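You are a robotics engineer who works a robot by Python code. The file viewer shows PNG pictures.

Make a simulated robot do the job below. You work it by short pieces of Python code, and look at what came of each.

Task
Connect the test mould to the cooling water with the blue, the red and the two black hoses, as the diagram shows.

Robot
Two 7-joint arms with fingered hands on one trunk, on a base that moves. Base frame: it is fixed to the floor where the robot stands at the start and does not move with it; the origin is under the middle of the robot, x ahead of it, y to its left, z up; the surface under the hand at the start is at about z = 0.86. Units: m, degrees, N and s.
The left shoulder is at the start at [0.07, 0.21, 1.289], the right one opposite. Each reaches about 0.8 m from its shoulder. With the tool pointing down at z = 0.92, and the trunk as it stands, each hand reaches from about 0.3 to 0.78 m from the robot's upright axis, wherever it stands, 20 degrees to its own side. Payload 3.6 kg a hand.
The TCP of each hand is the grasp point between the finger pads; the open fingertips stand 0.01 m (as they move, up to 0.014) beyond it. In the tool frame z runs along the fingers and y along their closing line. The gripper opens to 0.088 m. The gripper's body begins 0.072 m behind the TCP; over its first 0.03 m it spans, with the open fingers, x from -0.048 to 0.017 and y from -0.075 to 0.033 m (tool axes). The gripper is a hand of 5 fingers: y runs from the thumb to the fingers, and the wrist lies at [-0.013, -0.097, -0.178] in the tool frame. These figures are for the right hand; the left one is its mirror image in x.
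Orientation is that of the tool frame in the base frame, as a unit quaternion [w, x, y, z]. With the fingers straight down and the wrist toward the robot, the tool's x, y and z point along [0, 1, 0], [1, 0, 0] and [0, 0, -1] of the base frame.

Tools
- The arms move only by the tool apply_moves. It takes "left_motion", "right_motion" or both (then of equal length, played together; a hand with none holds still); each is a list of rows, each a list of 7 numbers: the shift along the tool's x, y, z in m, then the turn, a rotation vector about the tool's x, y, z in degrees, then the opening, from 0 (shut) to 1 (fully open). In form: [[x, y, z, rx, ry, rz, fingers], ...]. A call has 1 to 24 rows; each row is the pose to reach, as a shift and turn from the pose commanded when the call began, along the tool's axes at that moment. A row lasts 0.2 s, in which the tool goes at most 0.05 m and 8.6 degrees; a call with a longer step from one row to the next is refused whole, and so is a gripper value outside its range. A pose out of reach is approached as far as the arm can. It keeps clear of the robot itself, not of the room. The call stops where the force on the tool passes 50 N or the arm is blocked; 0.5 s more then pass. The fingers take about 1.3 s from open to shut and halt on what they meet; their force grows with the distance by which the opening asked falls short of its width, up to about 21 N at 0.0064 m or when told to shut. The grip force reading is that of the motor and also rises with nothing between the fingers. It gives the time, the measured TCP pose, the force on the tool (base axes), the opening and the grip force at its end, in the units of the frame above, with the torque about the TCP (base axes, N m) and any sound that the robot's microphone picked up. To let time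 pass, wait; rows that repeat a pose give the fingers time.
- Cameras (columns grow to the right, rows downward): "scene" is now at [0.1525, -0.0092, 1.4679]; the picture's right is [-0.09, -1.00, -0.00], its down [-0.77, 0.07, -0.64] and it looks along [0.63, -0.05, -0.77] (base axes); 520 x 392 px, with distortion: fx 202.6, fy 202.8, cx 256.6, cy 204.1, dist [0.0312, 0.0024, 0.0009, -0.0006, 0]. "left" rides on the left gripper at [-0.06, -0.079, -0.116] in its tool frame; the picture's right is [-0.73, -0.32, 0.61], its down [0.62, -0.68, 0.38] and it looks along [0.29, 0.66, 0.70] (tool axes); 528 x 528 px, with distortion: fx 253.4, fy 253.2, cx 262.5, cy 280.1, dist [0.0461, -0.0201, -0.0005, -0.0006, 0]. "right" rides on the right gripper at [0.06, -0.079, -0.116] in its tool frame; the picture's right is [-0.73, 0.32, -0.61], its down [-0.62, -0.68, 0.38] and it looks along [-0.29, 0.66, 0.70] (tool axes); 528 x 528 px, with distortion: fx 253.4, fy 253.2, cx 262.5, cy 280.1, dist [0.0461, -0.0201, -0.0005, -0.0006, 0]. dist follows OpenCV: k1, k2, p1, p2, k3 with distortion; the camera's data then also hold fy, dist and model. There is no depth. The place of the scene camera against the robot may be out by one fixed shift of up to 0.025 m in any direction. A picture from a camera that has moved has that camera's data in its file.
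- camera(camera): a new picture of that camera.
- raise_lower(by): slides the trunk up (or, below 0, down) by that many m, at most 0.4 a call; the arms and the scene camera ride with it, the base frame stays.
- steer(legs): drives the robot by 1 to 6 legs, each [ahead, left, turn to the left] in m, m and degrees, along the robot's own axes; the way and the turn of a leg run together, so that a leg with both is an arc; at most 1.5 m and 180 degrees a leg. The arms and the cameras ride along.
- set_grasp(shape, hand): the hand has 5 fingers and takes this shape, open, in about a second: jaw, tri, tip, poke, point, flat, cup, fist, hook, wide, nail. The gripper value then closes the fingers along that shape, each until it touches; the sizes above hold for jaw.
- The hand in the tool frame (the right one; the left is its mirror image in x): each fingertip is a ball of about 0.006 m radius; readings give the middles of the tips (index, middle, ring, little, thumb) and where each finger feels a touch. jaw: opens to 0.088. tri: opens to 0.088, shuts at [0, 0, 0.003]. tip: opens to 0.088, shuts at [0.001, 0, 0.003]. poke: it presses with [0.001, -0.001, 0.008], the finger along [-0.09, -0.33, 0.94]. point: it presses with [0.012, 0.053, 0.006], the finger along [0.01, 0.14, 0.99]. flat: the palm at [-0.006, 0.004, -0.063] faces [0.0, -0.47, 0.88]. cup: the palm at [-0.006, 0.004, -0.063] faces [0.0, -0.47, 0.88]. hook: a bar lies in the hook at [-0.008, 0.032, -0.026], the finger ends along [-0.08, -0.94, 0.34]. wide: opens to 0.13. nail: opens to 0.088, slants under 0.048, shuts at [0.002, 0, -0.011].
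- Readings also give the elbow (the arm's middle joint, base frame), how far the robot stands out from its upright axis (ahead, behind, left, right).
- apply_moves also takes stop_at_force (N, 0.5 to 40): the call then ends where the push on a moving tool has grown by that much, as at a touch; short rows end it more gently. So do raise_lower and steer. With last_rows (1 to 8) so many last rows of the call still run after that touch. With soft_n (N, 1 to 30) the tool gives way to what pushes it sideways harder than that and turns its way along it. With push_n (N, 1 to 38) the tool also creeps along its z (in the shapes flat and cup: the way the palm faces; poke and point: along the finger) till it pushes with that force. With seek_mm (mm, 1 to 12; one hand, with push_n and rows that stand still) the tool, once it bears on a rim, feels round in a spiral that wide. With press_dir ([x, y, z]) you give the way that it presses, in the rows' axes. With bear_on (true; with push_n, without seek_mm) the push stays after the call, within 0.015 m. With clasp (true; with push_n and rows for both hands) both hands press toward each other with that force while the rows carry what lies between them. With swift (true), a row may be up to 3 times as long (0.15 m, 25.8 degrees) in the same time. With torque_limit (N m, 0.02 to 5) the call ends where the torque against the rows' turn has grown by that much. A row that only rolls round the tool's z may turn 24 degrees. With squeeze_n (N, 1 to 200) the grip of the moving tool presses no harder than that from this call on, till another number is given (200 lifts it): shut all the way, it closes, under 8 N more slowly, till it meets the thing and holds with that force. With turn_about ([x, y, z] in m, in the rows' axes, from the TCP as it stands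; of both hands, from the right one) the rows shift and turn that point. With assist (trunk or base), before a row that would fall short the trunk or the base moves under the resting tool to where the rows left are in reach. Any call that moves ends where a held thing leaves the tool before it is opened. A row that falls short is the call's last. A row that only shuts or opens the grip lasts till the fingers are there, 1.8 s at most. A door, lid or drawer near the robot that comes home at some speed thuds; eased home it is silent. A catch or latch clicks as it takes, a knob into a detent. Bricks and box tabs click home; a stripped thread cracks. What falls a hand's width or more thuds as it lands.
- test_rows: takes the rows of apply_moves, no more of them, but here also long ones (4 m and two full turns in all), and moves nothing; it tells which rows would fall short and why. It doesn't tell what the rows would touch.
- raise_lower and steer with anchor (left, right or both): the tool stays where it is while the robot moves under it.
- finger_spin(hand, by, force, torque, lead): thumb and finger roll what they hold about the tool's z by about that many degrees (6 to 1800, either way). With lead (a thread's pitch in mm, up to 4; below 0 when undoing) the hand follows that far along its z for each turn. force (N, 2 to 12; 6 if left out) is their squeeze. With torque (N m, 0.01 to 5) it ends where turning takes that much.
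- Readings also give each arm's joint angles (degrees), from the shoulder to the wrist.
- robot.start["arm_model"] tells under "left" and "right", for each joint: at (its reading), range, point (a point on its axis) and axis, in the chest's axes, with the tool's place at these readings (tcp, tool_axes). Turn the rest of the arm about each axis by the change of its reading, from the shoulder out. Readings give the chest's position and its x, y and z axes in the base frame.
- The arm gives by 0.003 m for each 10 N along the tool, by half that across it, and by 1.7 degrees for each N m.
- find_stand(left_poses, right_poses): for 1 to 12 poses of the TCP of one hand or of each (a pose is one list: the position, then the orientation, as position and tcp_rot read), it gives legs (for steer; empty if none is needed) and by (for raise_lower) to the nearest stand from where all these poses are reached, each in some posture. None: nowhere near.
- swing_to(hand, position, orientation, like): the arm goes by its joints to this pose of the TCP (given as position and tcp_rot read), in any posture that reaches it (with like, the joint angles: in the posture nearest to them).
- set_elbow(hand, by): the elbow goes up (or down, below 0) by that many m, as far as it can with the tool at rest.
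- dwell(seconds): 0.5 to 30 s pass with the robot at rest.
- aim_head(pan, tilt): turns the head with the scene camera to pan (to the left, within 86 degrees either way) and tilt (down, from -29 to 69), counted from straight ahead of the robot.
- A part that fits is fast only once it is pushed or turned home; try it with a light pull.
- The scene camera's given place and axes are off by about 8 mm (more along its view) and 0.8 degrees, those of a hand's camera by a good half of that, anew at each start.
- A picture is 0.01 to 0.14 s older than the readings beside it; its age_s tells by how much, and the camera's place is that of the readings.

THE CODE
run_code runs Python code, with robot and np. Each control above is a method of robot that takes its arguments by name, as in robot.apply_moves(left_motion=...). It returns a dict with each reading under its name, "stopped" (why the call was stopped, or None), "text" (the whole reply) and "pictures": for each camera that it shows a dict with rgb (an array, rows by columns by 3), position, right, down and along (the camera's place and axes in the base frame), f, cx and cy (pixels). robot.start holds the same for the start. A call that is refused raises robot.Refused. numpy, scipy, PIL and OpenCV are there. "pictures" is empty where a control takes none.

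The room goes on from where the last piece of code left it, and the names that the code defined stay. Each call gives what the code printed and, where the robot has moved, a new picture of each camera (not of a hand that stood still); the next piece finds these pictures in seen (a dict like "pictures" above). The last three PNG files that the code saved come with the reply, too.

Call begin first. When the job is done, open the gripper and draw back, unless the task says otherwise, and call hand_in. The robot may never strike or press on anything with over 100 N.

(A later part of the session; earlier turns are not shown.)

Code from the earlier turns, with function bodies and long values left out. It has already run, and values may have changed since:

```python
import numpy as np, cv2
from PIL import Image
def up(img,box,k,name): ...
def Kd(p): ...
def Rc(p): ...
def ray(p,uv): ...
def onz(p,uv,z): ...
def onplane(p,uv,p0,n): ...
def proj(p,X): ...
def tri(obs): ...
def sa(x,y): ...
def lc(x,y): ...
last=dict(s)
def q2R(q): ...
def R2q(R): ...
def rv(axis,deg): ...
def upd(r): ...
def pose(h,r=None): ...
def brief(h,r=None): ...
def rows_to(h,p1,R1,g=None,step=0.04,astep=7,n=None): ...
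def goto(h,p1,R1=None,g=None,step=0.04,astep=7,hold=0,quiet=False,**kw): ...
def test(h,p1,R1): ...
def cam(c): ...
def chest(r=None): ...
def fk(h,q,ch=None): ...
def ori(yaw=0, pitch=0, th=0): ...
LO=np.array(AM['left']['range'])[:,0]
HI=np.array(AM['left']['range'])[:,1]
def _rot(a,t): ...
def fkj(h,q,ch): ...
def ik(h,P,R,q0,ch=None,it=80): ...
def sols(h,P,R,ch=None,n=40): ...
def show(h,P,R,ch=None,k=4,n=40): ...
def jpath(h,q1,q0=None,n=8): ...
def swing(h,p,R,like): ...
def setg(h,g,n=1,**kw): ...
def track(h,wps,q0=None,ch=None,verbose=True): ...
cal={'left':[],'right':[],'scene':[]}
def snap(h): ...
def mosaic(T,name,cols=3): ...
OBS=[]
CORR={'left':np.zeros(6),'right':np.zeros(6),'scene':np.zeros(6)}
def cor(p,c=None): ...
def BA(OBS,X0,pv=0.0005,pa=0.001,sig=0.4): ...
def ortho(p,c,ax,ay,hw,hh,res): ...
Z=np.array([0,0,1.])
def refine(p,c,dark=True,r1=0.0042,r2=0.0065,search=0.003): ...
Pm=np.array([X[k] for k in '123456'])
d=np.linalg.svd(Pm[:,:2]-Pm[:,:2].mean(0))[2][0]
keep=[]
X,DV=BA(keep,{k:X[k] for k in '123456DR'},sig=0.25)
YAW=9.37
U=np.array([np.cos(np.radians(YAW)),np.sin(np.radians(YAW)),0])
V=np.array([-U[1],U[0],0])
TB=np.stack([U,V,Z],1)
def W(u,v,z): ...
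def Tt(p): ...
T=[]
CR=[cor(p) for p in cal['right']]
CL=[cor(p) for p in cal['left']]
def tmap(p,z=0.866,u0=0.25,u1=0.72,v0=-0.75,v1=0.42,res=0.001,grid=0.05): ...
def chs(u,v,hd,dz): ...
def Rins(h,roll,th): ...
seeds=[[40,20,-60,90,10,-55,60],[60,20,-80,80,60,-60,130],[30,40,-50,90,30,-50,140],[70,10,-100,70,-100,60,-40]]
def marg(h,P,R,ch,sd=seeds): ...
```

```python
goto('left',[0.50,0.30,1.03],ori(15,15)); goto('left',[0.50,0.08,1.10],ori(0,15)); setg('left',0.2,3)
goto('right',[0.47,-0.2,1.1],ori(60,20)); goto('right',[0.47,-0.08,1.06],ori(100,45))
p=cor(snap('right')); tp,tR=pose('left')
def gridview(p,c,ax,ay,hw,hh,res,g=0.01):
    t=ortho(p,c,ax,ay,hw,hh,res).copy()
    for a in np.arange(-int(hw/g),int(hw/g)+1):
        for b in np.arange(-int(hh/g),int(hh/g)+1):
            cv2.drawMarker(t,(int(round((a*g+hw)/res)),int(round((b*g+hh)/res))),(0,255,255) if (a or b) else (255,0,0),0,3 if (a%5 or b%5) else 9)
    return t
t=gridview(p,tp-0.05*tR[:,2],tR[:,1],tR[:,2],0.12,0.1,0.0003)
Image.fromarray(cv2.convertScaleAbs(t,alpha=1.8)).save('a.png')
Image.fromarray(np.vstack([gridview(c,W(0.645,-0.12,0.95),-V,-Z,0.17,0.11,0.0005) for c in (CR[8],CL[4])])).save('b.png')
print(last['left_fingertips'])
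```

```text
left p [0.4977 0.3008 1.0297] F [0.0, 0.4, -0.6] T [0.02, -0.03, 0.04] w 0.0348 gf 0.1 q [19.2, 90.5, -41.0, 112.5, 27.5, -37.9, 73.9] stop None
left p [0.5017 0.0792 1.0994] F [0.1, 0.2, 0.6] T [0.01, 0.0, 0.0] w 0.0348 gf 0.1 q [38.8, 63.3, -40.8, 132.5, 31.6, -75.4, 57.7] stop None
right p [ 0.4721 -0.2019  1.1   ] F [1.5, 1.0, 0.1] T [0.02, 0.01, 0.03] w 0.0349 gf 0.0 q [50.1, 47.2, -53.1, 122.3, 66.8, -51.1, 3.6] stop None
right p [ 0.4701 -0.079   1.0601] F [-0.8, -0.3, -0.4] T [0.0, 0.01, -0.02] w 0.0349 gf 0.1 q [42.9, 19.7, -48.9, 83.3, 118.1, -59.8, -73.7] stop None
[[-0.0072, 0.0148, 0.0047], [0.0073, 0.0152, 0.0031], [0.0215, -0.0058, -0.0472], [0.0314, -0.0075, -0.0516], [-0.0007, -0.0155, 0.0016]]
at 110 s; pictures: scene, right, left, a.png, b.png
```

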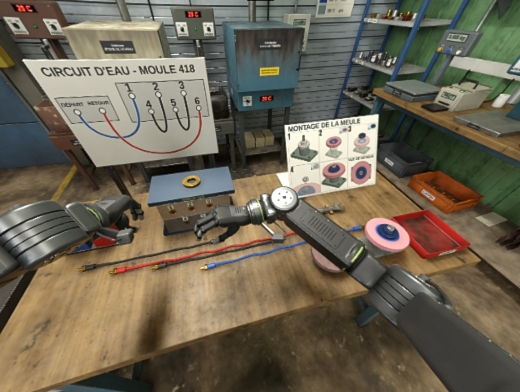

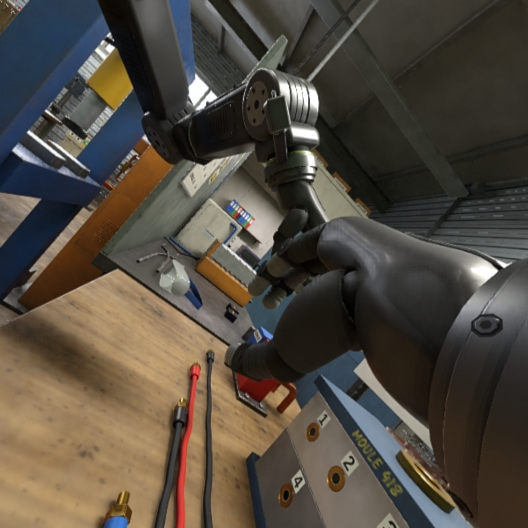

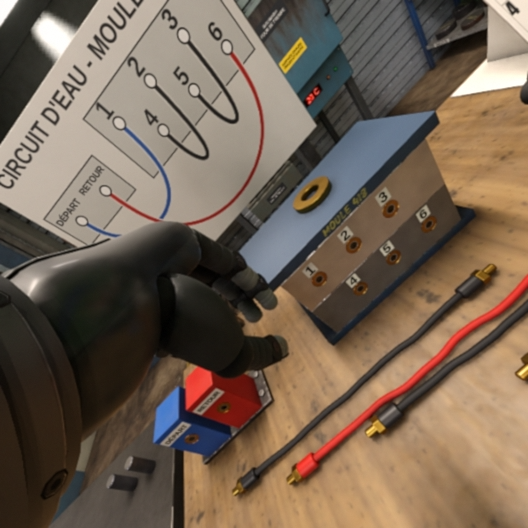

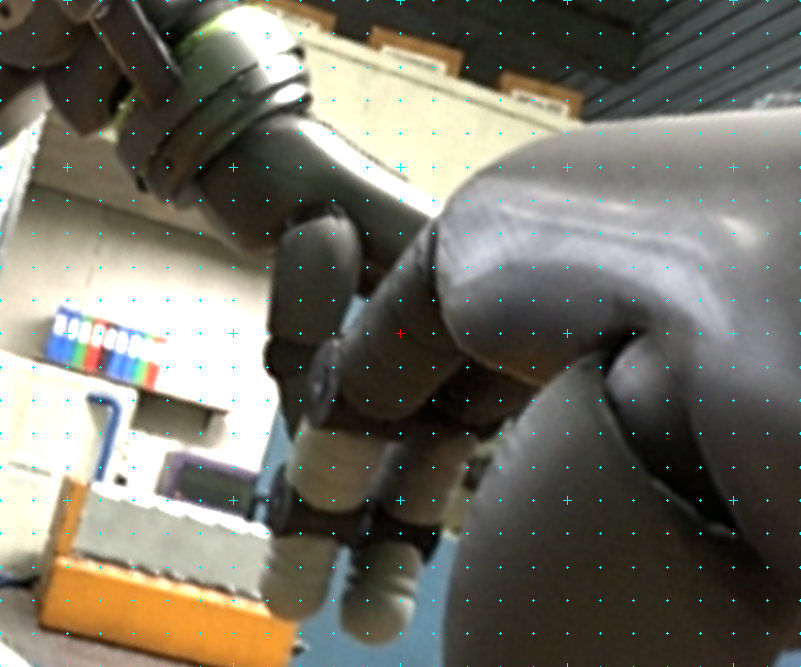

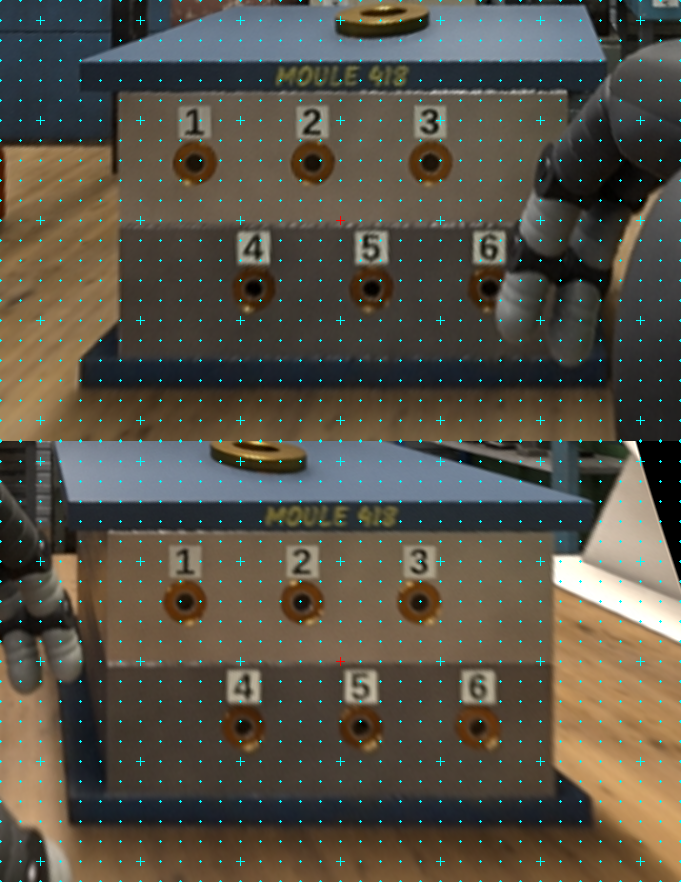

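```python
goto('right',[0.46,-0.08,1.02],ori(110,35))
p=cor(snap('right')); tp,tR=pose('left')
t=gridview(p,tp-0.05*tR[:,2],tR[:,1],tR[:,2],0.12,0.1,0.0003)
Image.fromarray(cv2.convertScaleAbs(t,alpha=1.8)).save('a.png')
# head camera calibration on the ports
c=cam('scene'); up(c['rgb'],(40,160,260,280),6,'b.png')
print(np.round((proj(c,[X[k] for k in '123456DR'])+.5-[40,160])*6))
```

```text
right p [ 0.4591 -0.0806  1.0187] F [-0.2, -0.6, 0.2] T [-0.03, 0.01, 0.02] w 0.0349 gf 0.0 q [48.0, 16.5, -54.7, 75.3, 114.5, -70.2, -76.7] stop None
[[ 821.  309.]
 [ 931.  290.]
 [1037.  271.]
 [ 902.  372.]
 [1004.  353.]
 [1102.  335.]
 [ 219.  476.]
 [ 381.  446.]]
at 112 s; pictures: scene, right, a.png, b.png
```

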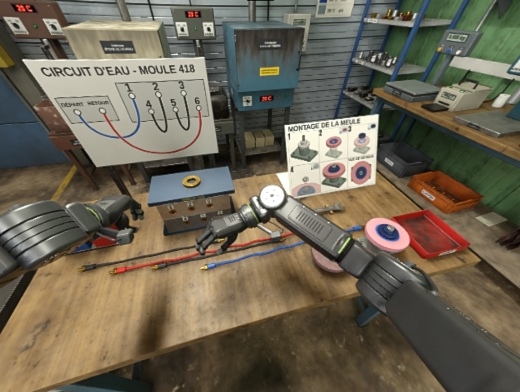

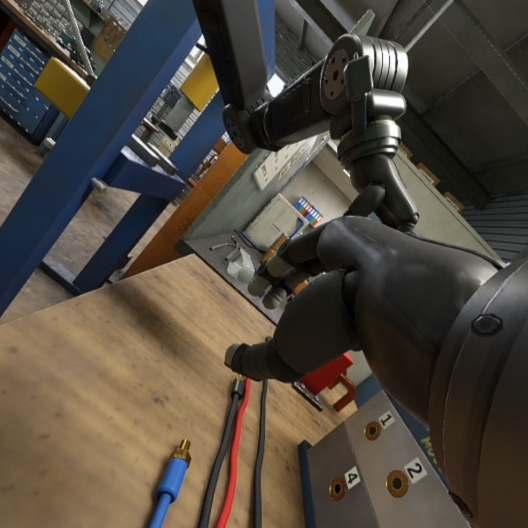

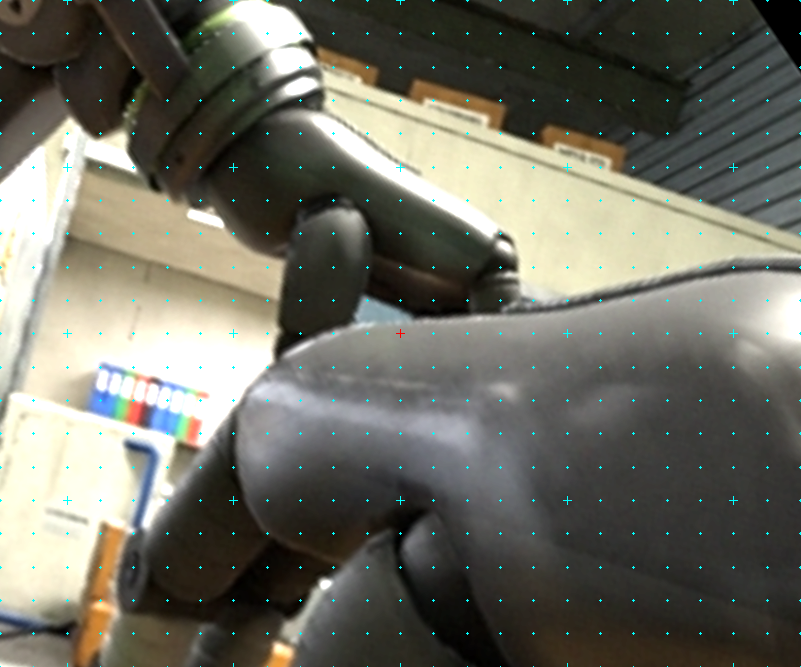

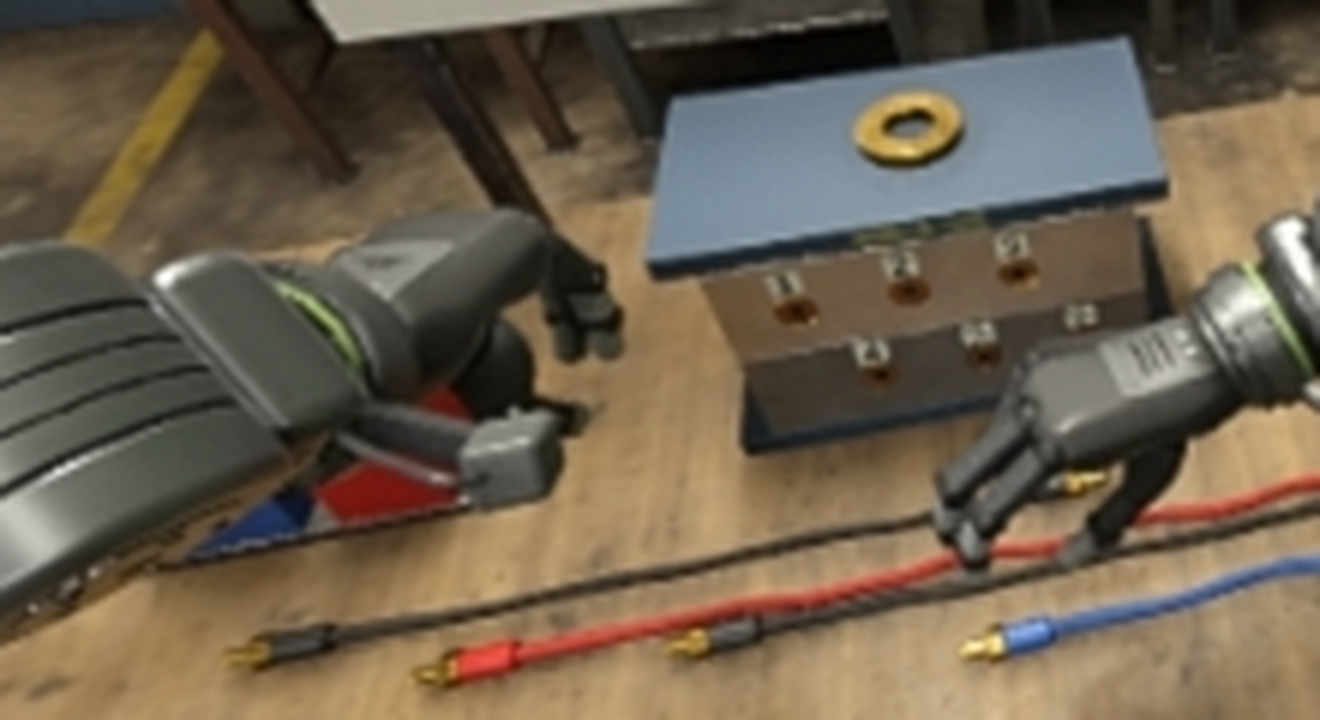

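```python
tp=np.array([0.5193,0.0495,1.1203]);tR=ori(0,20)
t=gridview(CR[2],tp-0.05*tR[:,2],tR[:,1],tR[:,2],0.12,0.1,0.0003)
Image.fromarray(cv2.convertScaleAbs(t,alpha=1.8)).save('a.png')
goto('right',[0.47,-0.2,1.08],ori(60,20),quiet=True); goto('right',[0.48,-0.36,1.10],ori(20,20))
goto('left',[0.46,0.16,1.14],ori(0,20))
sc=[]
for pan,tilt in [(20,45),(-10,50),(35,55)]:
    upd(robot.aim_head(pan=pan,tilt=tilt)); upd(robot.dwell(seconds=0.5)); sc.append(cam('scene'))
CORR['scene']=np.array([0.004,0,0,0,0.012,0])
T=[]
for c in sc:
    for k in '123456DR': T.append(ortho(cor(c),X[k],-V,-Z,0.03,0.03,0.0005))
mosaic(T,'b.png',8)
```

```text
right p [ 0.4787 -0.3581  1.1007] F [0.4, -0.5, 0.1] T [0.02, 0.0, 0.0] w 0.0349 gf 0.0 q [34.4, 69.7, -41.1, 135.9, 36.2, -54.8, 46.8] stop None
left p [0.4604 0.16   1.14  ] F [-0.3, -1.0, 0.1] T [-0.02, 0.01, 0.0] w 0.0162 gf 0.1 q [27.9, 96.4, -34.6, 138.6, 35.9, -48.3, 70.4] stop None
at 124 s; pictures: scene, right, left, a.png, b.png
```

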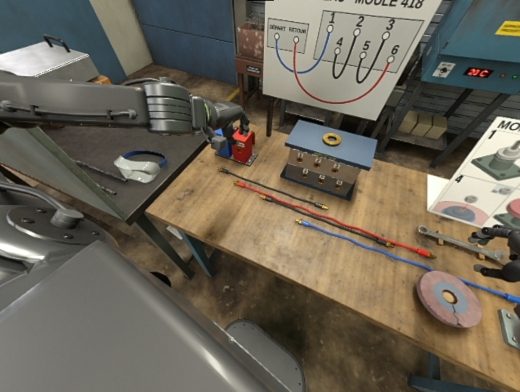

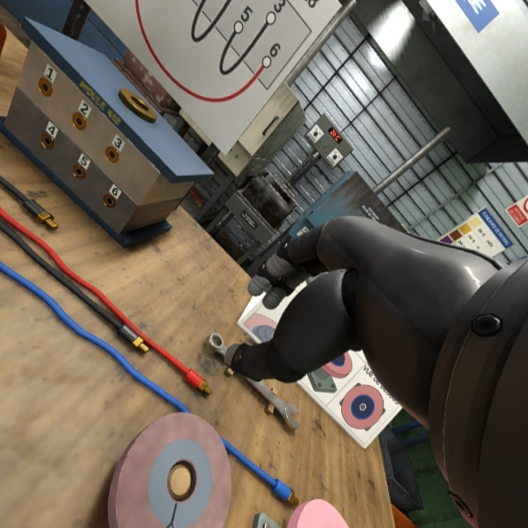

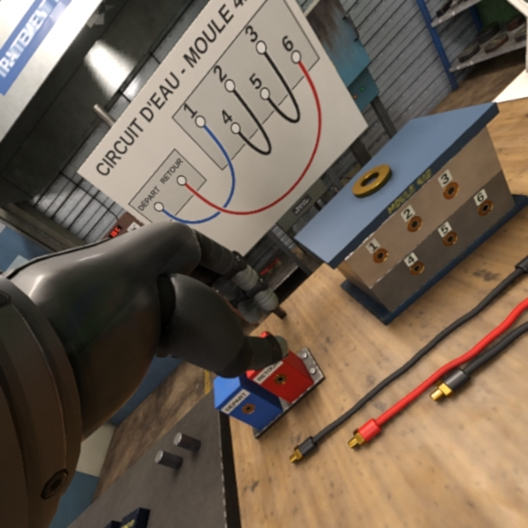

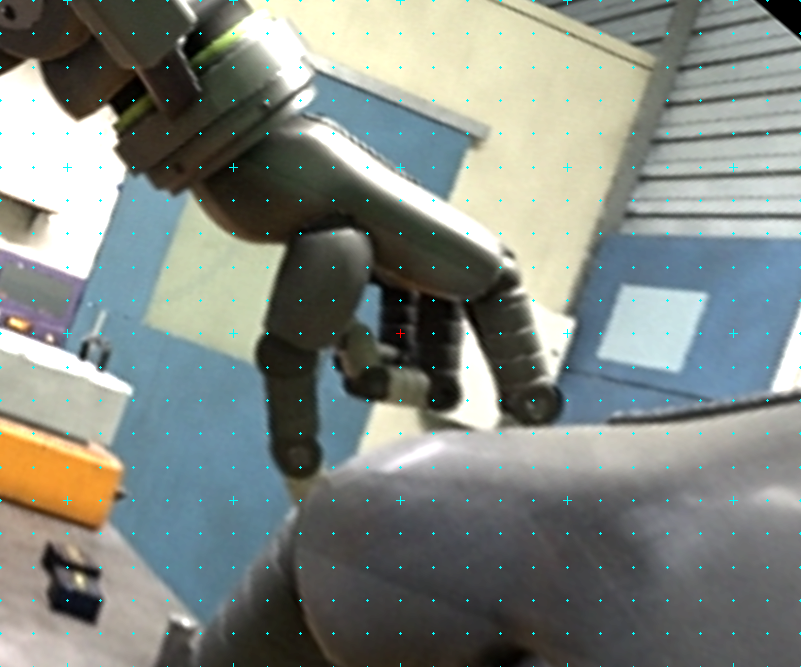

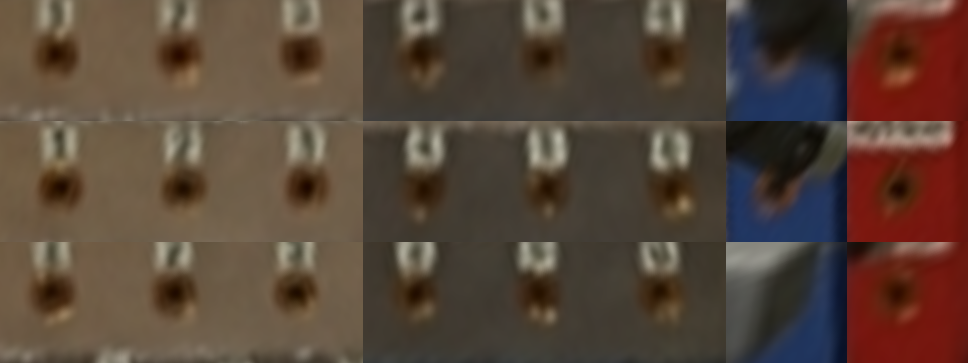

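```python
def Rpick(h,az,th,roll=0):
    # az: nose direction in table frame (0 = toward mould, +90 = left)
    return rv([0,0,1],az)@Rins(h,roll,th)
def rep(tag,h,P,R,st):
    m,q,pts=marg(h,P,R,chs(*st)); print(tag,st,round(m),None if q is None else (np.round(q).tolist(),np.round(Tt(pts[3]),2).tolist()))
for st in [(0.12,-0.03,0,0),(0.12,-0.03,20,0),(0.12,0.0,30,0)]:
    rep('D','right',W(0.627,0.27,0.93),Rins('right',50,18),st)
    rep('pickRedL','right',W(0.545,0.135,0.87),Rpick('right',90,18),st)
    rep('park','right',W(0.35,0.15,0.87),Rpick('right',100,18),st)
for st in [(0.06,-0.1,0,0),(0.12,-0.1,0,0),(0.12,-0.1,0,0.08)]:
    rep('blueL','right',W(0.49,-0.14,0.87),Rpick('right',90,18),st)
    rep('park','right',W(0.35,0.12,0.87),Rpick('right',100,18),st)
for st in [(0.12,-0.25,0,0.05),(0.12,-0.45,0,0.05),(0.12,-0.6,0,0.05),(0.12,-0.5,20,0.05),(0.12,-0.55,35,0.05)]:
    rep('6 r20','left',W(0.627,-0.195,0.9125),Rins('left',20,18),st)
    rep('3 r20','left',W(0.627,-0.165,0.9765),Rins('left',20,18),st)
    rep('4 r45','left',W(0.627,-0.075,0.9125),Rins('left',45,18),st)
for q in [(-10,15,0,120,0,0,90),(0,10,-10,130,0,-20,90),(10,10,-20,135,0,-50,90),(0,5,0,140,0,-60,90)]:
    p,T,pts,_=fkj('left',q,(np.array([0,0,1.289]),np.eye(3))); print(q,p,pts[3],pts[5],T[:,2])
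```

```text
D (0.12, -0.03, 0, 0) -99 None
pickRedL (0.12, -0.03, 0, 0) 15 ([62.0, -1.0, -108.0, 86.0, 19.0, -66.0, 118.0], [0.45, -0.21, 1.14])
park (0.12, -0.03, 0, 0) 1 ([9.0, 2.0, -83.0, 106.0, -22.0, -80.0, 80.0], [0.24, -0.22, 0.99])
D (0.12, -0.03, 20, 0) 19 ([73.0, -1.0, -101.0, 63.0, -116.0, 62.0, 15.0], [0.52, -0.07, 1.2])
pickRedL (0.12, -0.03, 20, 0) 8 ([79.0, 12.0, -129.0, 103.0, -156.0, 69.0, -30.0], [0.55, -0.14, 1.22])
park (0.12, -0.03, 20, 0) 0 ([-5.0, 7.0, -66.0, 115.0, -33.0, -81.0, 80.0], [0.25, -0.22, 0.98])
D (0.12, 0.0, 30, 0) 17 ([74.0, 20.0, -101.0, 84.0, -121.0, 64.0, 27.0], [0.57, -0.07, 1.2])
pickRedL (0.12, 0.0, 30, 0) 2 ([59.0, 37.0, -107.0, 115.0, 9.0, -79.0, 135.0], [0.55, -0.18, 1.15])
park (0.12, 0.0, 30, 0) 0 ([-13.0, 15.0, -59.0, 124.0, -37.0, -81.0, 83.0], [0.26, -0.22, 0.99])
blueL (0.06, -0.1, 0, 0) 23 ([58.0, 37.0, -104.0, 112.0, 9.0, -58.0, 110.0], [0.34, -0.47, 1.15])
park (0.06, -0.1, 0, 0) 5 ([17.0, -6.0, -80.0, 94.0, -15.0, -76.0, 80.0], [0.22, -0.25, 1.0])
blueL (0.12, -0.1, 0, 0) 15 ([55.0, 39.0, -109.0, 122.0, 2.0, -66.0, 116.0], [0.39, -0.48, 1.14])
park (0.12, -0.1, 0, 0) 1 ([10.0, -6.0, -84.0, 98.0, -22.0, -80.0, 82.0], [0.25, -0.25, 0.99])
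blueL (0.12, -0.1, 0, 0.08) 28 ([10.0, 32.0, -62.0, 106.0, -8.0, -53.0, 80.0], [0.25, -0.45, 1.1])
park (0.12, -0.1, 0, 0.08) 16 ([7.0, -6.0, -84.0, 83.0, -27.0, -65.0, 88.0], [0.23, -0.25, 1.07])
6 r20 (0.12, -0.25, 0, 0.05) 5 ([75.0, 14.0, -115.0, 85.0, -122.0, 76.0, 3.0], [0.48, 0.01, 1.25])
3 r20 (0.12, -0.25, 0, 0.05) 0 ([83.0, 22.0, -113.0, 96.0, -118.0, 81.0, 2.0], [0.48, 0.05, 1.29])
4 r45 (0.12, -0.25, 0, 0.05) 33 ([69.0, 47.0, -107.0, 96.0, -121.0, 48.0, -15.0], [0.4, 0.17, 1.25])
6 r20 (0.12, -0.45, 0, 0.05) 15 ([77.0, 45.0, -118.0, 96.0, -130.0, 66.0, -10.0], [0.41, -0.04, 1.27])
3 r20 (0.12, -0.45, 0, 0.05) 11 ([84.0, 53.0, -116.0, 104.0, -125.0, 70.0, -17.0], [0.39, -0.01, 1.31])
4 r45 (0.12, -0.45, 0, 0.05) 41 ([68.0, 64.0, -106.0, 81.0, -93.0, 38.0, -60.0], [0.33, 0.02, 1.27])
6 r20 (0.12, -0.6, 0, 0.05) 29 ([76.0, 60.0, -116.0, 88.0, -127.0, 52.0, -31.0], [0.35, -0.14, 1.28])
3 r20 (0.12, -0.6, 0, 0.05) 23 ([83.0, 69.0, -114.0, 93.0, -122.0, 58.0, -41.0], [0.32, -0.11, 1.31])
4 r45 (0.12, -0.6, 0, 0.05) 36 ([62.0, 61.0, -101.0, 46.0, -58.0, 45.0, -107.0], [0.34, -0.13, 1.25])
6 r20 (0.12, -0.5, 20, 0.05) 20 ([76.0, 21.0, -114.0, 75.0, -123.0, 61.0, -30.0], [0.35, -0.1, 1.26])
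3 r20 (0.12, -0.5, 20, 0.05) 16 ([83.0, 28.0, -112.0, 82.0, -119.0, 65.0, -34.0], [0.33, -0.07, 1.29])
4 r45 (0.12, -0.5, 20, 0.05) 31 ([66.0, 32.0, -95.0, 49.0, -85.0, 50.0, -85.0], [0.3, -0.06, 1.23])
6 r20 (0.12, -0.55, 35, 0.05) 24 ([72.0, 1.0, -110.0, 48.0, -116.0, 56.0, -53.0], [0.3, -0.19, 1.23])
3 r20 (0.12, -0.55, 35, 0.05) 20 ([79.0, 8.0, -108.0, 57.0, -113.0, 61.0, -55.0], [0.29, -0.15, 1.27])
4 r45 (0.12, -0.55, 35, 0.05) -99 None
(-10, 15, 0, 120, 0, 0, 90) [0.5093 0.2014 1.1308] [0.0449 0.2899 0.9923] [0.3276 0.2588 1.0613] [ 0.7207 -0.6847  0.1084]
(0, 10, -10, 130, 0, -20, 90) [0.5098 0.1147 1.2111] [0.0963 0.2588 0.9864] [0.334  0.189  1.1421] [ 0.6341 -0.7594  0.1453]
(10, 10, -20, 135, 0, -50, 90) [0.5064 0.0514 1.2092] [0.1473 0.254  0.995 ] [0.327  0.1457 1.199 ] [ 0.5709 -0.8129 -0.1149]
(0, 5, 0, 140, 0, -60, 90) [0.5053 0.1919 1.1635] [0.0968 0.2372 0.9838] [0.3057 0.2196 1.1879] [ 0.7869 -0.5876 -0.1884]
at 124 s; pictures: none, as the robot has not moved
```

```python
r=upd(robot.raise_lower(by=0.08)); print(r['chest position'])
qT=np.array([5,12,-10,120,10,-35,50.])
pT,RT,pts,_=fkj('left',qT,chest()); print(pT,RT,pts[3]); jpath('left',qT)
```

```text
[0.0014, -0.1579, 1.3718]
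[ 0.5614 -0.038   1.1841] [[ 0.1399  0.751   0.6453]
 [ 0.6839  0.398  -0.6114]
 [-0.716   0.5269 -0.458 ]] [0.1236 0.1113 1.0745]
  tcp [0.46 0.16 1.22] elb [0.08 0.36 1.4 ] wr [0.3  0.17 1.35]
  tcp [0.48 0.11 1.21] elb [0.11 0.36 1.34] wr [0.32 0.16 1.33]
  tcp [0.5  0.07 1.21] elb [0.13 0.34 1.28] wr [0.34 0.14 1.31]
  tcp [0.52 0.03 1.21] elb [0.15 0.31 1.23] wr [0.35 0.12 1.29]
  tcp [0.53 0.   1.21] elb [0.15 0.27 1.17] wr [0.36 0.1  1.27]
  tcp [ 0.54 -0.02  1.21] elb [0.15 0.23 1.13] wr [0.37 0.08 1.25]
  tcp [ 0.55 -0.03  1.2 ] elb [0.14 0.17 1.1 ] wr [0.37 0.06 1.23]
  tcp [ 0.56 -0.04  1.18] elb [0.12 0.11 1.07] wr [0.38 0.04 1.21]
at 126 s; pictures: scene, right, left
```

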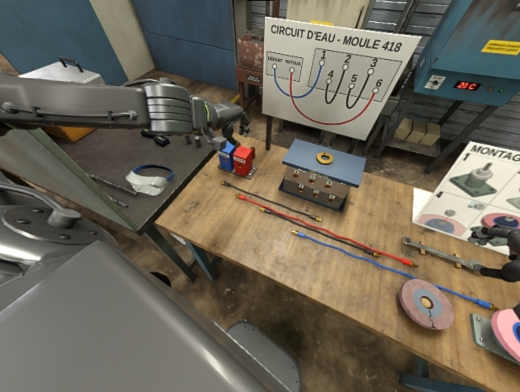

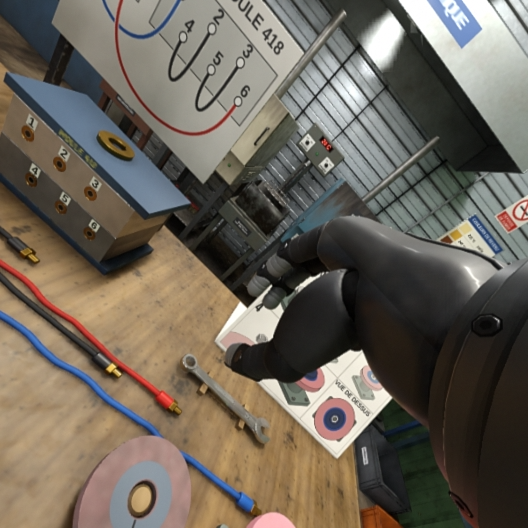

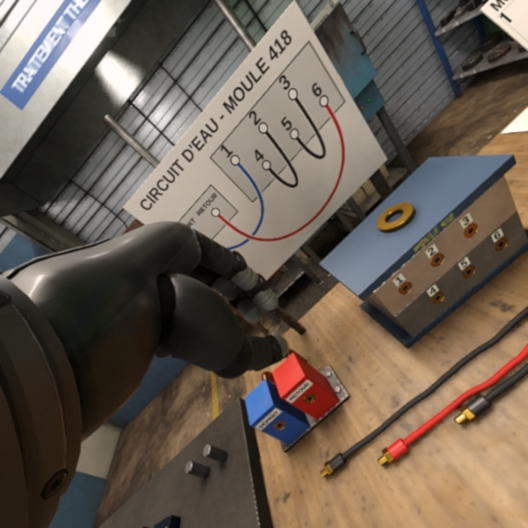

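```python
qT=np.array([0,10,10,118,10,-35,60.])
def tuck(h,q=qT):
    p,R,pts,_=fkj(h,q,chest()); u,_,vt=np.linalg.svd(R); return swing(h,p,u@vt,q)
tuck('left')
def base():
    x,y,hd=last['robot x, y, heading']; return np.r_[Tt([x,y,0])[:2],hd-YAW]
def drive(u,v,hd=0,turn_first=True,**kw):
    x,y,h0=last['robot x, y, heading']; t=W(u,v,0)-[x,y,0]; dh=hd+YAW-h0
    legs=[]
    if abs(dh)>0.7 and turn_first: legs.append([0,0,float(dh)]); h0+=dh
    d=rv(Z,-h0)@t
    if np.linalg.norm(d)>0.005: legs.append([float(d[0]),float(d[1]),0])
    if abs(dh)>0.7 and not turn_first: legs.append([0,0,float(dh)])
    r=upd(robot.steer(legs=legs,**kw)); print('base',base(),r['stopped'],'elbows',Tt(r['left_elbow']),Tt(r['right_elbow'])); return r
r=drive(0.07,-0.14,0); upd(robot.aim_head(pan=0,tilt=55)); print(r['text'])
```

```text
left p [0.5642 0.1246 1.1645] F [-0.3, 0.3, -0.3] T [-0.01, 0.01, -0.02] w 0.0162 gf 0.0 q [0.2, 44.3, -12.7, 119.0, -19.9, -38.6, 120.8] stop None
 elbow [0.1006, 0.2606, 1.144]
base [ 0.0699 -0.1379  0.13  ] None elbows [0.1687 0.2779 1.1438] [ 0.2283 -0.6316  1.2802]
t: 130.3
left_position: [0.6003, 0.2439, 1.1649]
left_tcp_rot: [0.554, 0.296, 0.778, 0.015]
left_force: [0.3, -0.1, 0.1]
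left_ft_torque: [-0.04, 0.0, -0.01]
left_grip_width: 0.0162
left_grip_force: 0.0
left_shape: tri
left_fingertips: [[-0.0072, 0.0148, 0.0047], [0.0071, 0.0146, 0.004], [0.0215, -0.0058, -0.0472], [0.0314, -0.0075, -0.0516], [0.0002, -0.016, 0.0016]]
left_joint angles: [0.2, 44.0, -12.7, 119.2, -20.0, -38.9, 120.8]
left_elbow: [0.1212, 0.3017, 1.1438]
right_position: [0.5961, -0.2459, 1.182]
right_tcp_rot: [0.091, 0.495, 0.852, 0.146]
right_force: [0.8, 0.1, -0.2]
right_ft_torque: [-0.02, 0.0, 0.03]
right_grip_width: 0.0349
right_grip_force: 0.0
right_shape: tri
right_fingertips: [[0.0072, 0.0231, 0.0033], [-0.0073, 0.0227, 0.005], [-0.0202, -0.0063, -0.0469], [-0.0307, -0.0072, -0.0522], [-0.0005, -0.0243, 0.0016]]
right_joint angles: [34.9, 69.7, -41.4, 136.0, 36.5, -55.0, 46.8]
right_elbow: [0.3281, -0.586, 1.2802]
trunk travel left (down, up): [-0.906, 0.034]
robot x, y, heading: [0.0914, -0.1247, 9.5]
stands out: [0.583, 0.267, 0.496, 0.565]
chest position: [0.0941, -0.1271, 1.3705]
chest axes: [[0.9866, 0.163, -0.0004], [-0.163, 0.9866, 0.0002], [0.0005, -0.0002, 1.0]]
head pan, tilt: [35.0, 54.9]
stops so far: 1
at 132 s; pictures: scene, right, left
```

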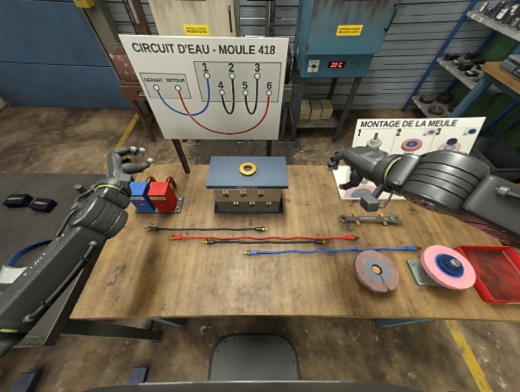

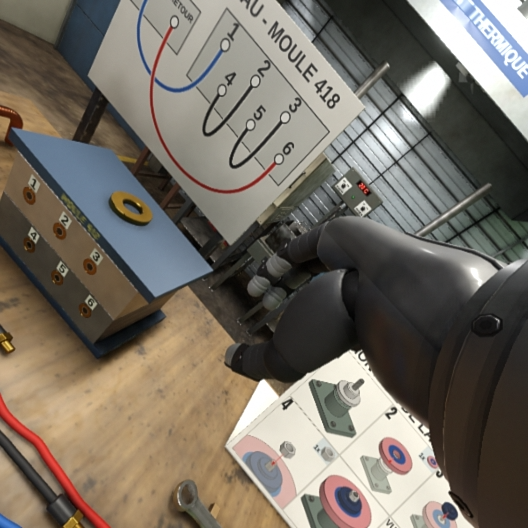

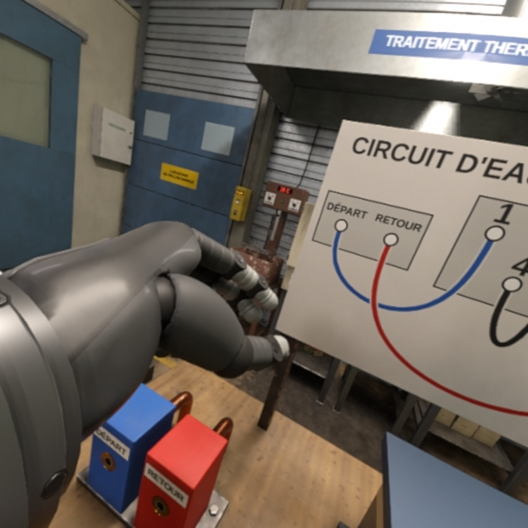

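```python
def look(h):
    upd(robot.dwell(seconds=0.5)); return cor(cam(h))
def portcheck(p,ks='123456'):
    out={}
    for k in ks:
        uv=proj(p,X[k])
        if 10<uv[0]<518 and 10<uv[1]<518: out[k]=np.round(Tt(refine(p,X[k],search=0.005)-X[k])[1:]*1000,1)
    print('port dev (v,z) mm',out); return out
def zoom(p,c,half=45,k=8,plugs=(),gain=1.0,pts=()):
    uv=proj(p,c); x0,y0=int(round(uv[0]))-half,int(round(uv[1]))-half
    M=np.array([[k,0,-x0*k+(k-1)/2],[0,k,-y0*k+(k-1)/2]],float)
    im=cv2.convertScaleAbs(cv2.warpAffine(p['rgb'],M,(2*half*k,2*half*k),flags=cv2.INTER_CUBIC),alpha=gain)
    f=lambda P:(np.atleast_2d(proj(p,P))@M[:,:2].T+M[:,2])
    for tip,d in plugs:
        d=d/np.linalg.norm(d); a=np.cross(d,tip-p['position']);a/=np.linalg.norm(a);b=np.cross(d,a)
        ang=np.linspace(0,2*np.pi,25)
        for s0,s1,r in ((0,0.014,0.004),(0.014,0.023,0.008),(0.023,0.049,0.007)):
            for s_ in (s0,s1):
                cv2.polylines(im,[np.round(f([tip-d*s_+r*(a*np.cos(t)+b*np.sin(t)) for t in ang])).astype(np.int32)],False,(0,255,0),1)
            for sg in (1,-1):
                cv2.polylines(im,[np.round(f([tip-d*s0+sg*r*a,tip-d*s1+sg*r*a])).astype(np.int32)],False,(0,255,0),1)
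    for P in pts: cv2.drawMarker(im,tuple(int(x) for x in np.round(f(P)[0])),(0,255,255),0,12)
    p['zoomM']=M
    return im
def unz(p,xy): M=p['zoomM']; return (np.array(xy,float)-M[:,2])/M[0,0]
def save(ims,name):
    H=max(i.shape[0] for i in ims); Image.fromarray(np.hstack([np.pad(i,((0,H-i.shape[0]),(0,0),(0,0))) for i in ims])).save(name)
TH=18
goto('right',W(0.50,-0.25,1.05),ori(YAW+10,10,10)); goto('right',W(0.487,-0.17,0.93),Rpick('right',90,TH))
p1=look('right'); portcheck(p1)
goto('right',W(0.487,-0.14,0.90),Rpick('right',90,TH)); p2=look('right')
tip=W(0.4875,-0.104,0.869)
save([zoom(p,tip-V*0.025,60,6,[(tip,V)]) for p in (p1,p2)],'a.png')
```

```text
right p [ 0.5321 -0.1643  1.0511] F [0.1, 0.5, 0.6] T [-0.01, -0.03, 0.0] w 0.0349 gf 0.0 q [20.6, 48.0, -51.1, 132.9, 11.2, -67.6, 63.1] stop None
right p [ 0.5074 -0.0895  0.9274] F [-0.6, -0.1, -0.9] T [0.0, 0.01, -0.02] w 0.0349 gf 0.0 q [14.8, 30.4, -57.6, 111.0, 1.6, -60.8, 72.2] stop None
port dev (v,z) mm {'1': array([-1.1, -0.1]), '2': array([-1.1, -0.1]), '3': array([-1.1, -0.1]), '4': array([-0.9, -0.1]), '5': array([-0.9, -0.1]), '6': array([-1.1, -0.1])}
right p [ 0.5035 -0.0564  0.8994] F [-0.4, 0.1, -0.6] T [0.0, -0.01, 0.0] w 0.0349 gf 0.1 q [14.7, 23.4, -59.3, 102.7, -2.6, -58.5, 72.8] stop None
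at 137 s; pictures: scene, right, a.png
```

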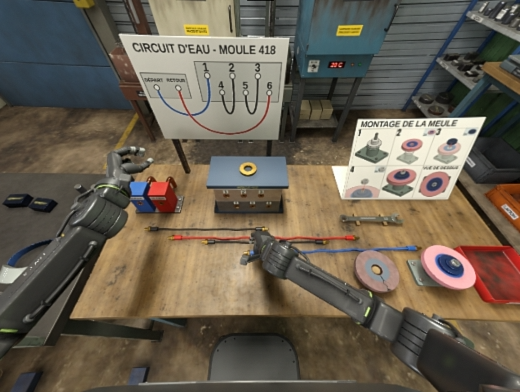

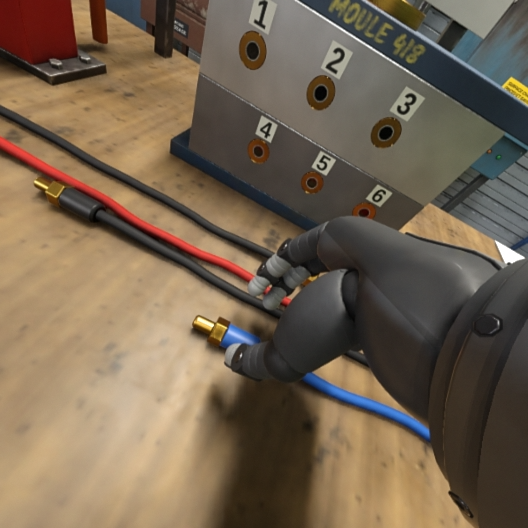

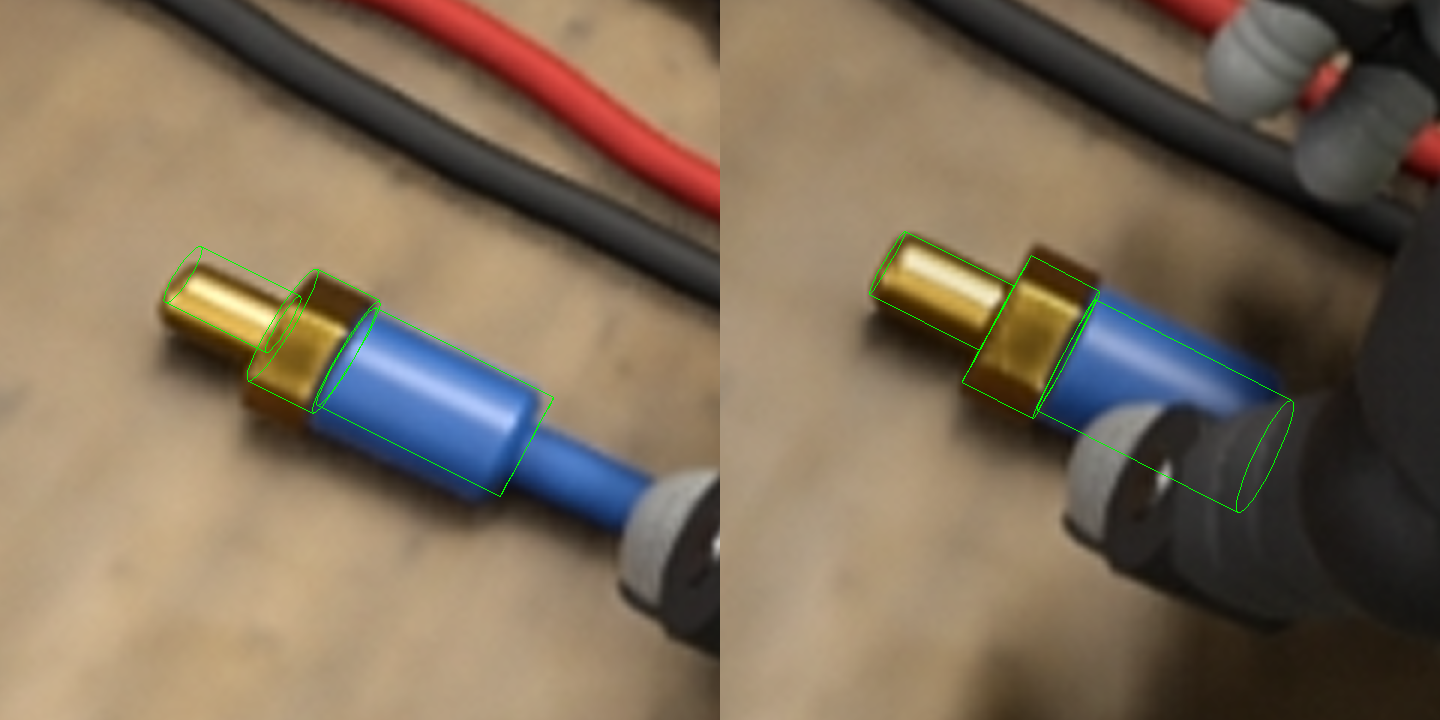

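```python
def tips(h):
    p,R=pose(h); return np.array([Tt(p+R@np.array(f)) for f in np.array(last[h+'_fingertips'])[[0,1,4]]])
Rp=Rpick('right',90,TH)
goto('right',W(0.487,-0.141,0.885),Rp,g=0.36)
r=goto('right',W(0.487,-0.141,0.868),Rp,step=0.0015,stop_at_force=2.5)
print(r['text']); print(tips('right'))
```

```text
right p [ 0.5037 -0.0621  0.8877] F [0.2, -0.1, -0.1] T [-0.04, 0.02, 0.01] w 0.0322 gf 0.1 q [14.1, 23.6, -59.1, 100.8, -3.2, -56.1, 73.0] stop None
  !! err 0.0035 0.1 None
right p [ 0.5047 -0.0597  0.8727] F [1.0, 0.3, 1.9] T [-0.01, 0.02, -0.04] w 0.0312 gf 0.0 q [13.4, 22.5, -59.1, 97.6, -4.5, -53.6, 73.3] stop stopped in row 14 (right hand): the force on the tool changed by as much as was asked; the commanded pose now lies on the row's line, as far along as the tool got
  !! err 0.0049 0.1 stopped in row 14 (right hand): the force on the tool changed by as much as was asked; the commanded pose now lies on the row's line, as far along as the tool got
t: 141.6
left_position: [0.602, 0.2448, 1.164]
left_tcp_rot: [0.554, 0.295, 0.778, 0.015]
left_force: [0.4, 0.6, 0.2]
left_ft_torque: [0.0, -0.03, -0.01]
left_grip_width: 0.0162
left_grip_force: 0.1
left_shape: tri
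left_fingertips: [[-0.0072, 0.0148, 0.0047], [0.0071, 0.0146, 0.004], [0.0215, -0.0058, -0.0472], [0.0314, -0.0075, -0.0516], [0.0002, -0.016, 0.0016]]
left_joint angles: [0.3, 44.0, -12.7, 119.1, -19.9, -38.9, 120.8]
left_elbow: [0.1215, 0.3034, 1.1427]
right_position: [0.5047, -0.0597, 0.8727]
right_tcp_rot: [-0.118, 0.639, 0.753, 0.101]
right_force: [1.0, 0.3, 1.9]
right_ft_torque: [-0.01, 0.02, -0.04]
right_grip_width: 0.0312
right_grip_force: 0.0
right_shape: tri
right_fingertips: [[0.0078, 0.0221, 0.0026], [-0.0066, 0.0216, 0.0032], [-0.0204, -0.006, -0.0462], [-0.0306, -0.0065, -0.0522], [-0.0001, -0.0218, 0.0031]]
right_touch: [-, [-0.0114, 0.0196, 0.01], -, -, -]
right_joint angles: [13.4, 22.5, -59.1, 97.6, -4.5, -53.6, 73.3]
right_elbow: [0.2917, -0.4027, 1.0887]
right joints allow a turn about the tool's z of: [40.0, -340.0]
trunk travel left (down, up): [-0.906, 0.034]
robot x, y, heading: [0.0913, -0.1247, 9.5]
stands out: [0.585, 0.267, 0.497, 0.376]
chest position: [0.0958, -0.1241, 1.3705]
chest axes: [[0.9866, 0.163, -0.0017], [-0.163, 0.9866, -0.0008], [0.0015, 0.001, 1.0]]
head pan, tilt: [0.0, 54.9]
stops so far: 1
stopped in row 14 (right hand): the force on the tool changed by as much as was asked; the commanded pose now lies on the row's line, as far along as the tool got
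[[ 0.5103 -0.1329  0.8726]
 [ 0.5099 -0.1464  0.8677]
 [ 0.4665 -0.1402  0.8697]]
at 142 s; pictures: scene, right
```

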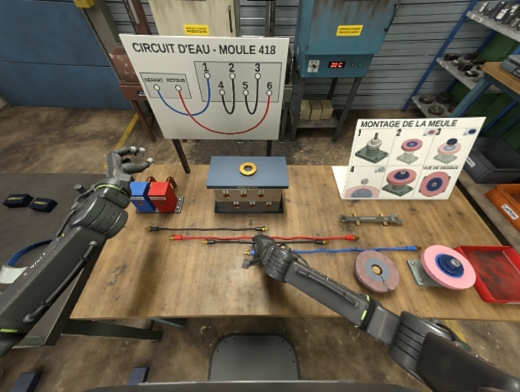

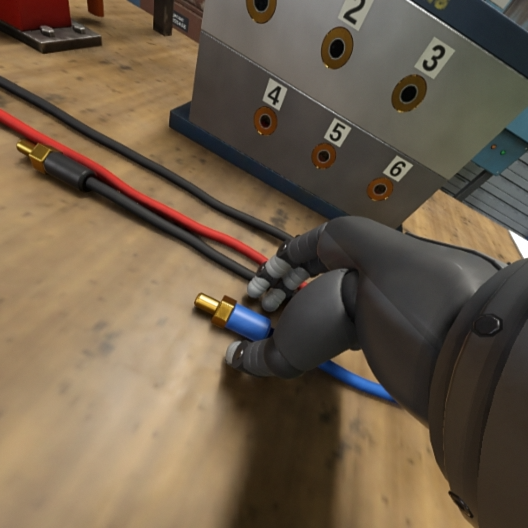

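```python
def rel(h,dw,dR=None,**kw):
    p,R=pose(h); return goto(h,p+TB@np.array(dw,float),R if dR is None else dR@R,**kw)
upd(robot.dwell(seconds=0.5))
rel('right',[-0.0005,0,0.0007],quiet=True)
r=setg('right',0.0,3); brief('right'); print(r['right_fingertips'],r.get('right_touch'))
pa=look('right')
r=rel('right',[0,0,0.03],step=0.008); print(r['right_fingertips'],r.get('right_touch'))
pb=look('right')
save([zoom(p,p['tool'][0],70,5,gain=1.2) for p in (pa,pb)],'a.png')
```

```text
right p [ 0.5035 -0.0596  0.8744] F [-0.5, 0.0, 0.4] T [0.04, 0.01, 0.0] w 0.0061 gf 21.5 q [13.5, 22.6, -59.1, 97.8, -4.4, -53.7, 73.2] stop None
[[0.0089, 0.009, 0.0025], [-0.0051, 0.0097, 0.003], [-0.0209, -0.0061, -0.0508], [-0.0298, -0.0071, -0.0557], [0.0007, -0.0112, 0.0028]] [[0.0081, 0.0057, 0.0049], [-0.0053, 0.0071, 0.0042], None, None, [0.0011, -0.0089, 0.0026]]
right p [ 0.5038 -0.0601  0.8917] F [-0.6, 0.3, -0.3] T [-0.04, 0.0, -0.01] w 0.0001 gf 15.3 q [13.6, 23.3, -58.4, 101.5, -3.2, -56.8, 72.2] stop stopped in row 4 (right hand): the held thing left the tool; the commanded pose is now the measured one
  !! err 0.0126 0.0 stopped in row 4 (right hand): the held thing left the tool; the commanded pose is now the measured one
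[[0.0085, 0.0041, 0.0039], [-0.0074, 0.0021, 0.0025], [-0.0206, -0.0058, -0.0458], [-0.0299, -0.007, -0.0519], [0.0011, -0.0037, 0.0015]] None
at 147 s; pictures: scene, right, a.png
```

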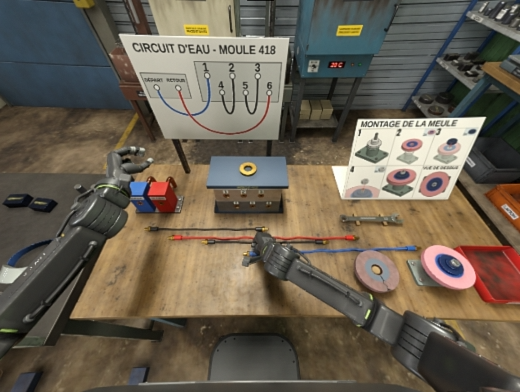

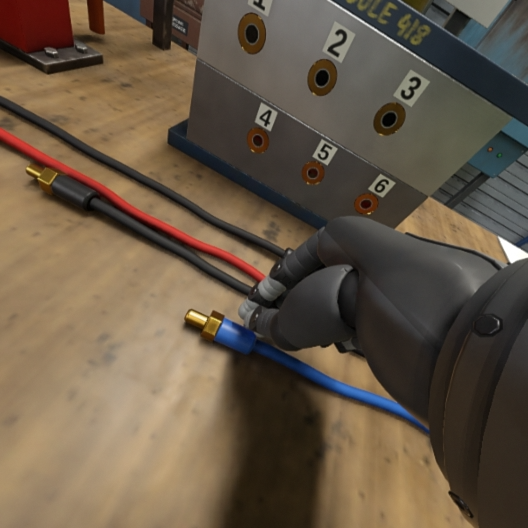

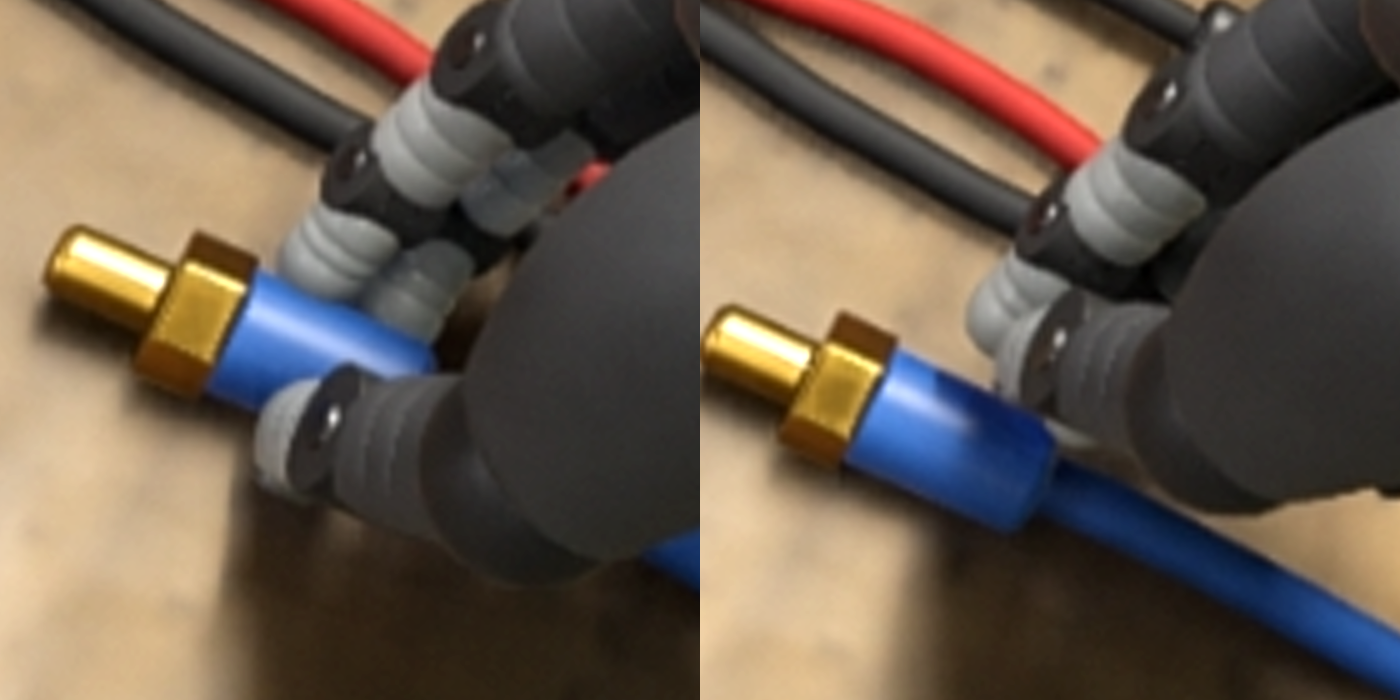

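```python
for p,xy in ((pa,(62,252)),(pb,(716-700,331))):
    zoom(p,p['tool'][0],70,5); uv=unz(p,xy); tp,tR=p['tool']
    x=onplane(p,uv,tp-0.001*tR[:,1],tR[:,1]); print('tool',tR.T@(x-tp),'table',Tt(x), 'on z',Tt(onz(p,uv,0.869)))
zoom(p1,tip-V*0.025,60,6);zoom(p2,tip-V*0.025,60,6)
x,e=tri([(p1,unz(p1,(177,285))),(p2,unz(p2,(890-720,265))),(CR[9],(40,342)),(CR[7],(55,191)),(CR[8],(86,369))]); print(Tt(x),e)
setg('right',0.36)
goto('right',W(0.487,-0.141,0.895),Rpick('right',90,6)); p=look('right')
tip=W(0.4875,-0.104,0.869)
save([zoom(p,tip-V*0.025,60,6,[(tip,V)])],'a.png'); print(tips('right'))
```

```text
tool [ 0.0325 -0.001   0.0203] table [ 0.486  -0.1036  0.8649] on z [ 0.4837 -0.1042  0.869 ]
tool [ 0.0277 -0.001   0.0429] table [ 0.4861 -0.1018  0.8592] on z [ 0.4812 -0.1031  0.869 ]
[ 0.4828 -0.106   0.8751] [0.0003, 0.0016, 0.0013, 0.0012, 0.0013]
right p [ 0.5024 -0.0585  0.8945] F [-0.1, 0.2, -0.6] T [0.06, 0.01, 0.01] w 0.0296 gf 0.2 q [16.1, 18.7, -61.2, 100.9, -7.9, -70.3, 68.3] stop None
[[ 0.5067 -0.132   0.8912]
 [ 0.5073 -0.146   0.8899]
 [ 0.463  -0.1389  0.8914]]
at 150 s; pictures: scene, right, a.png
```

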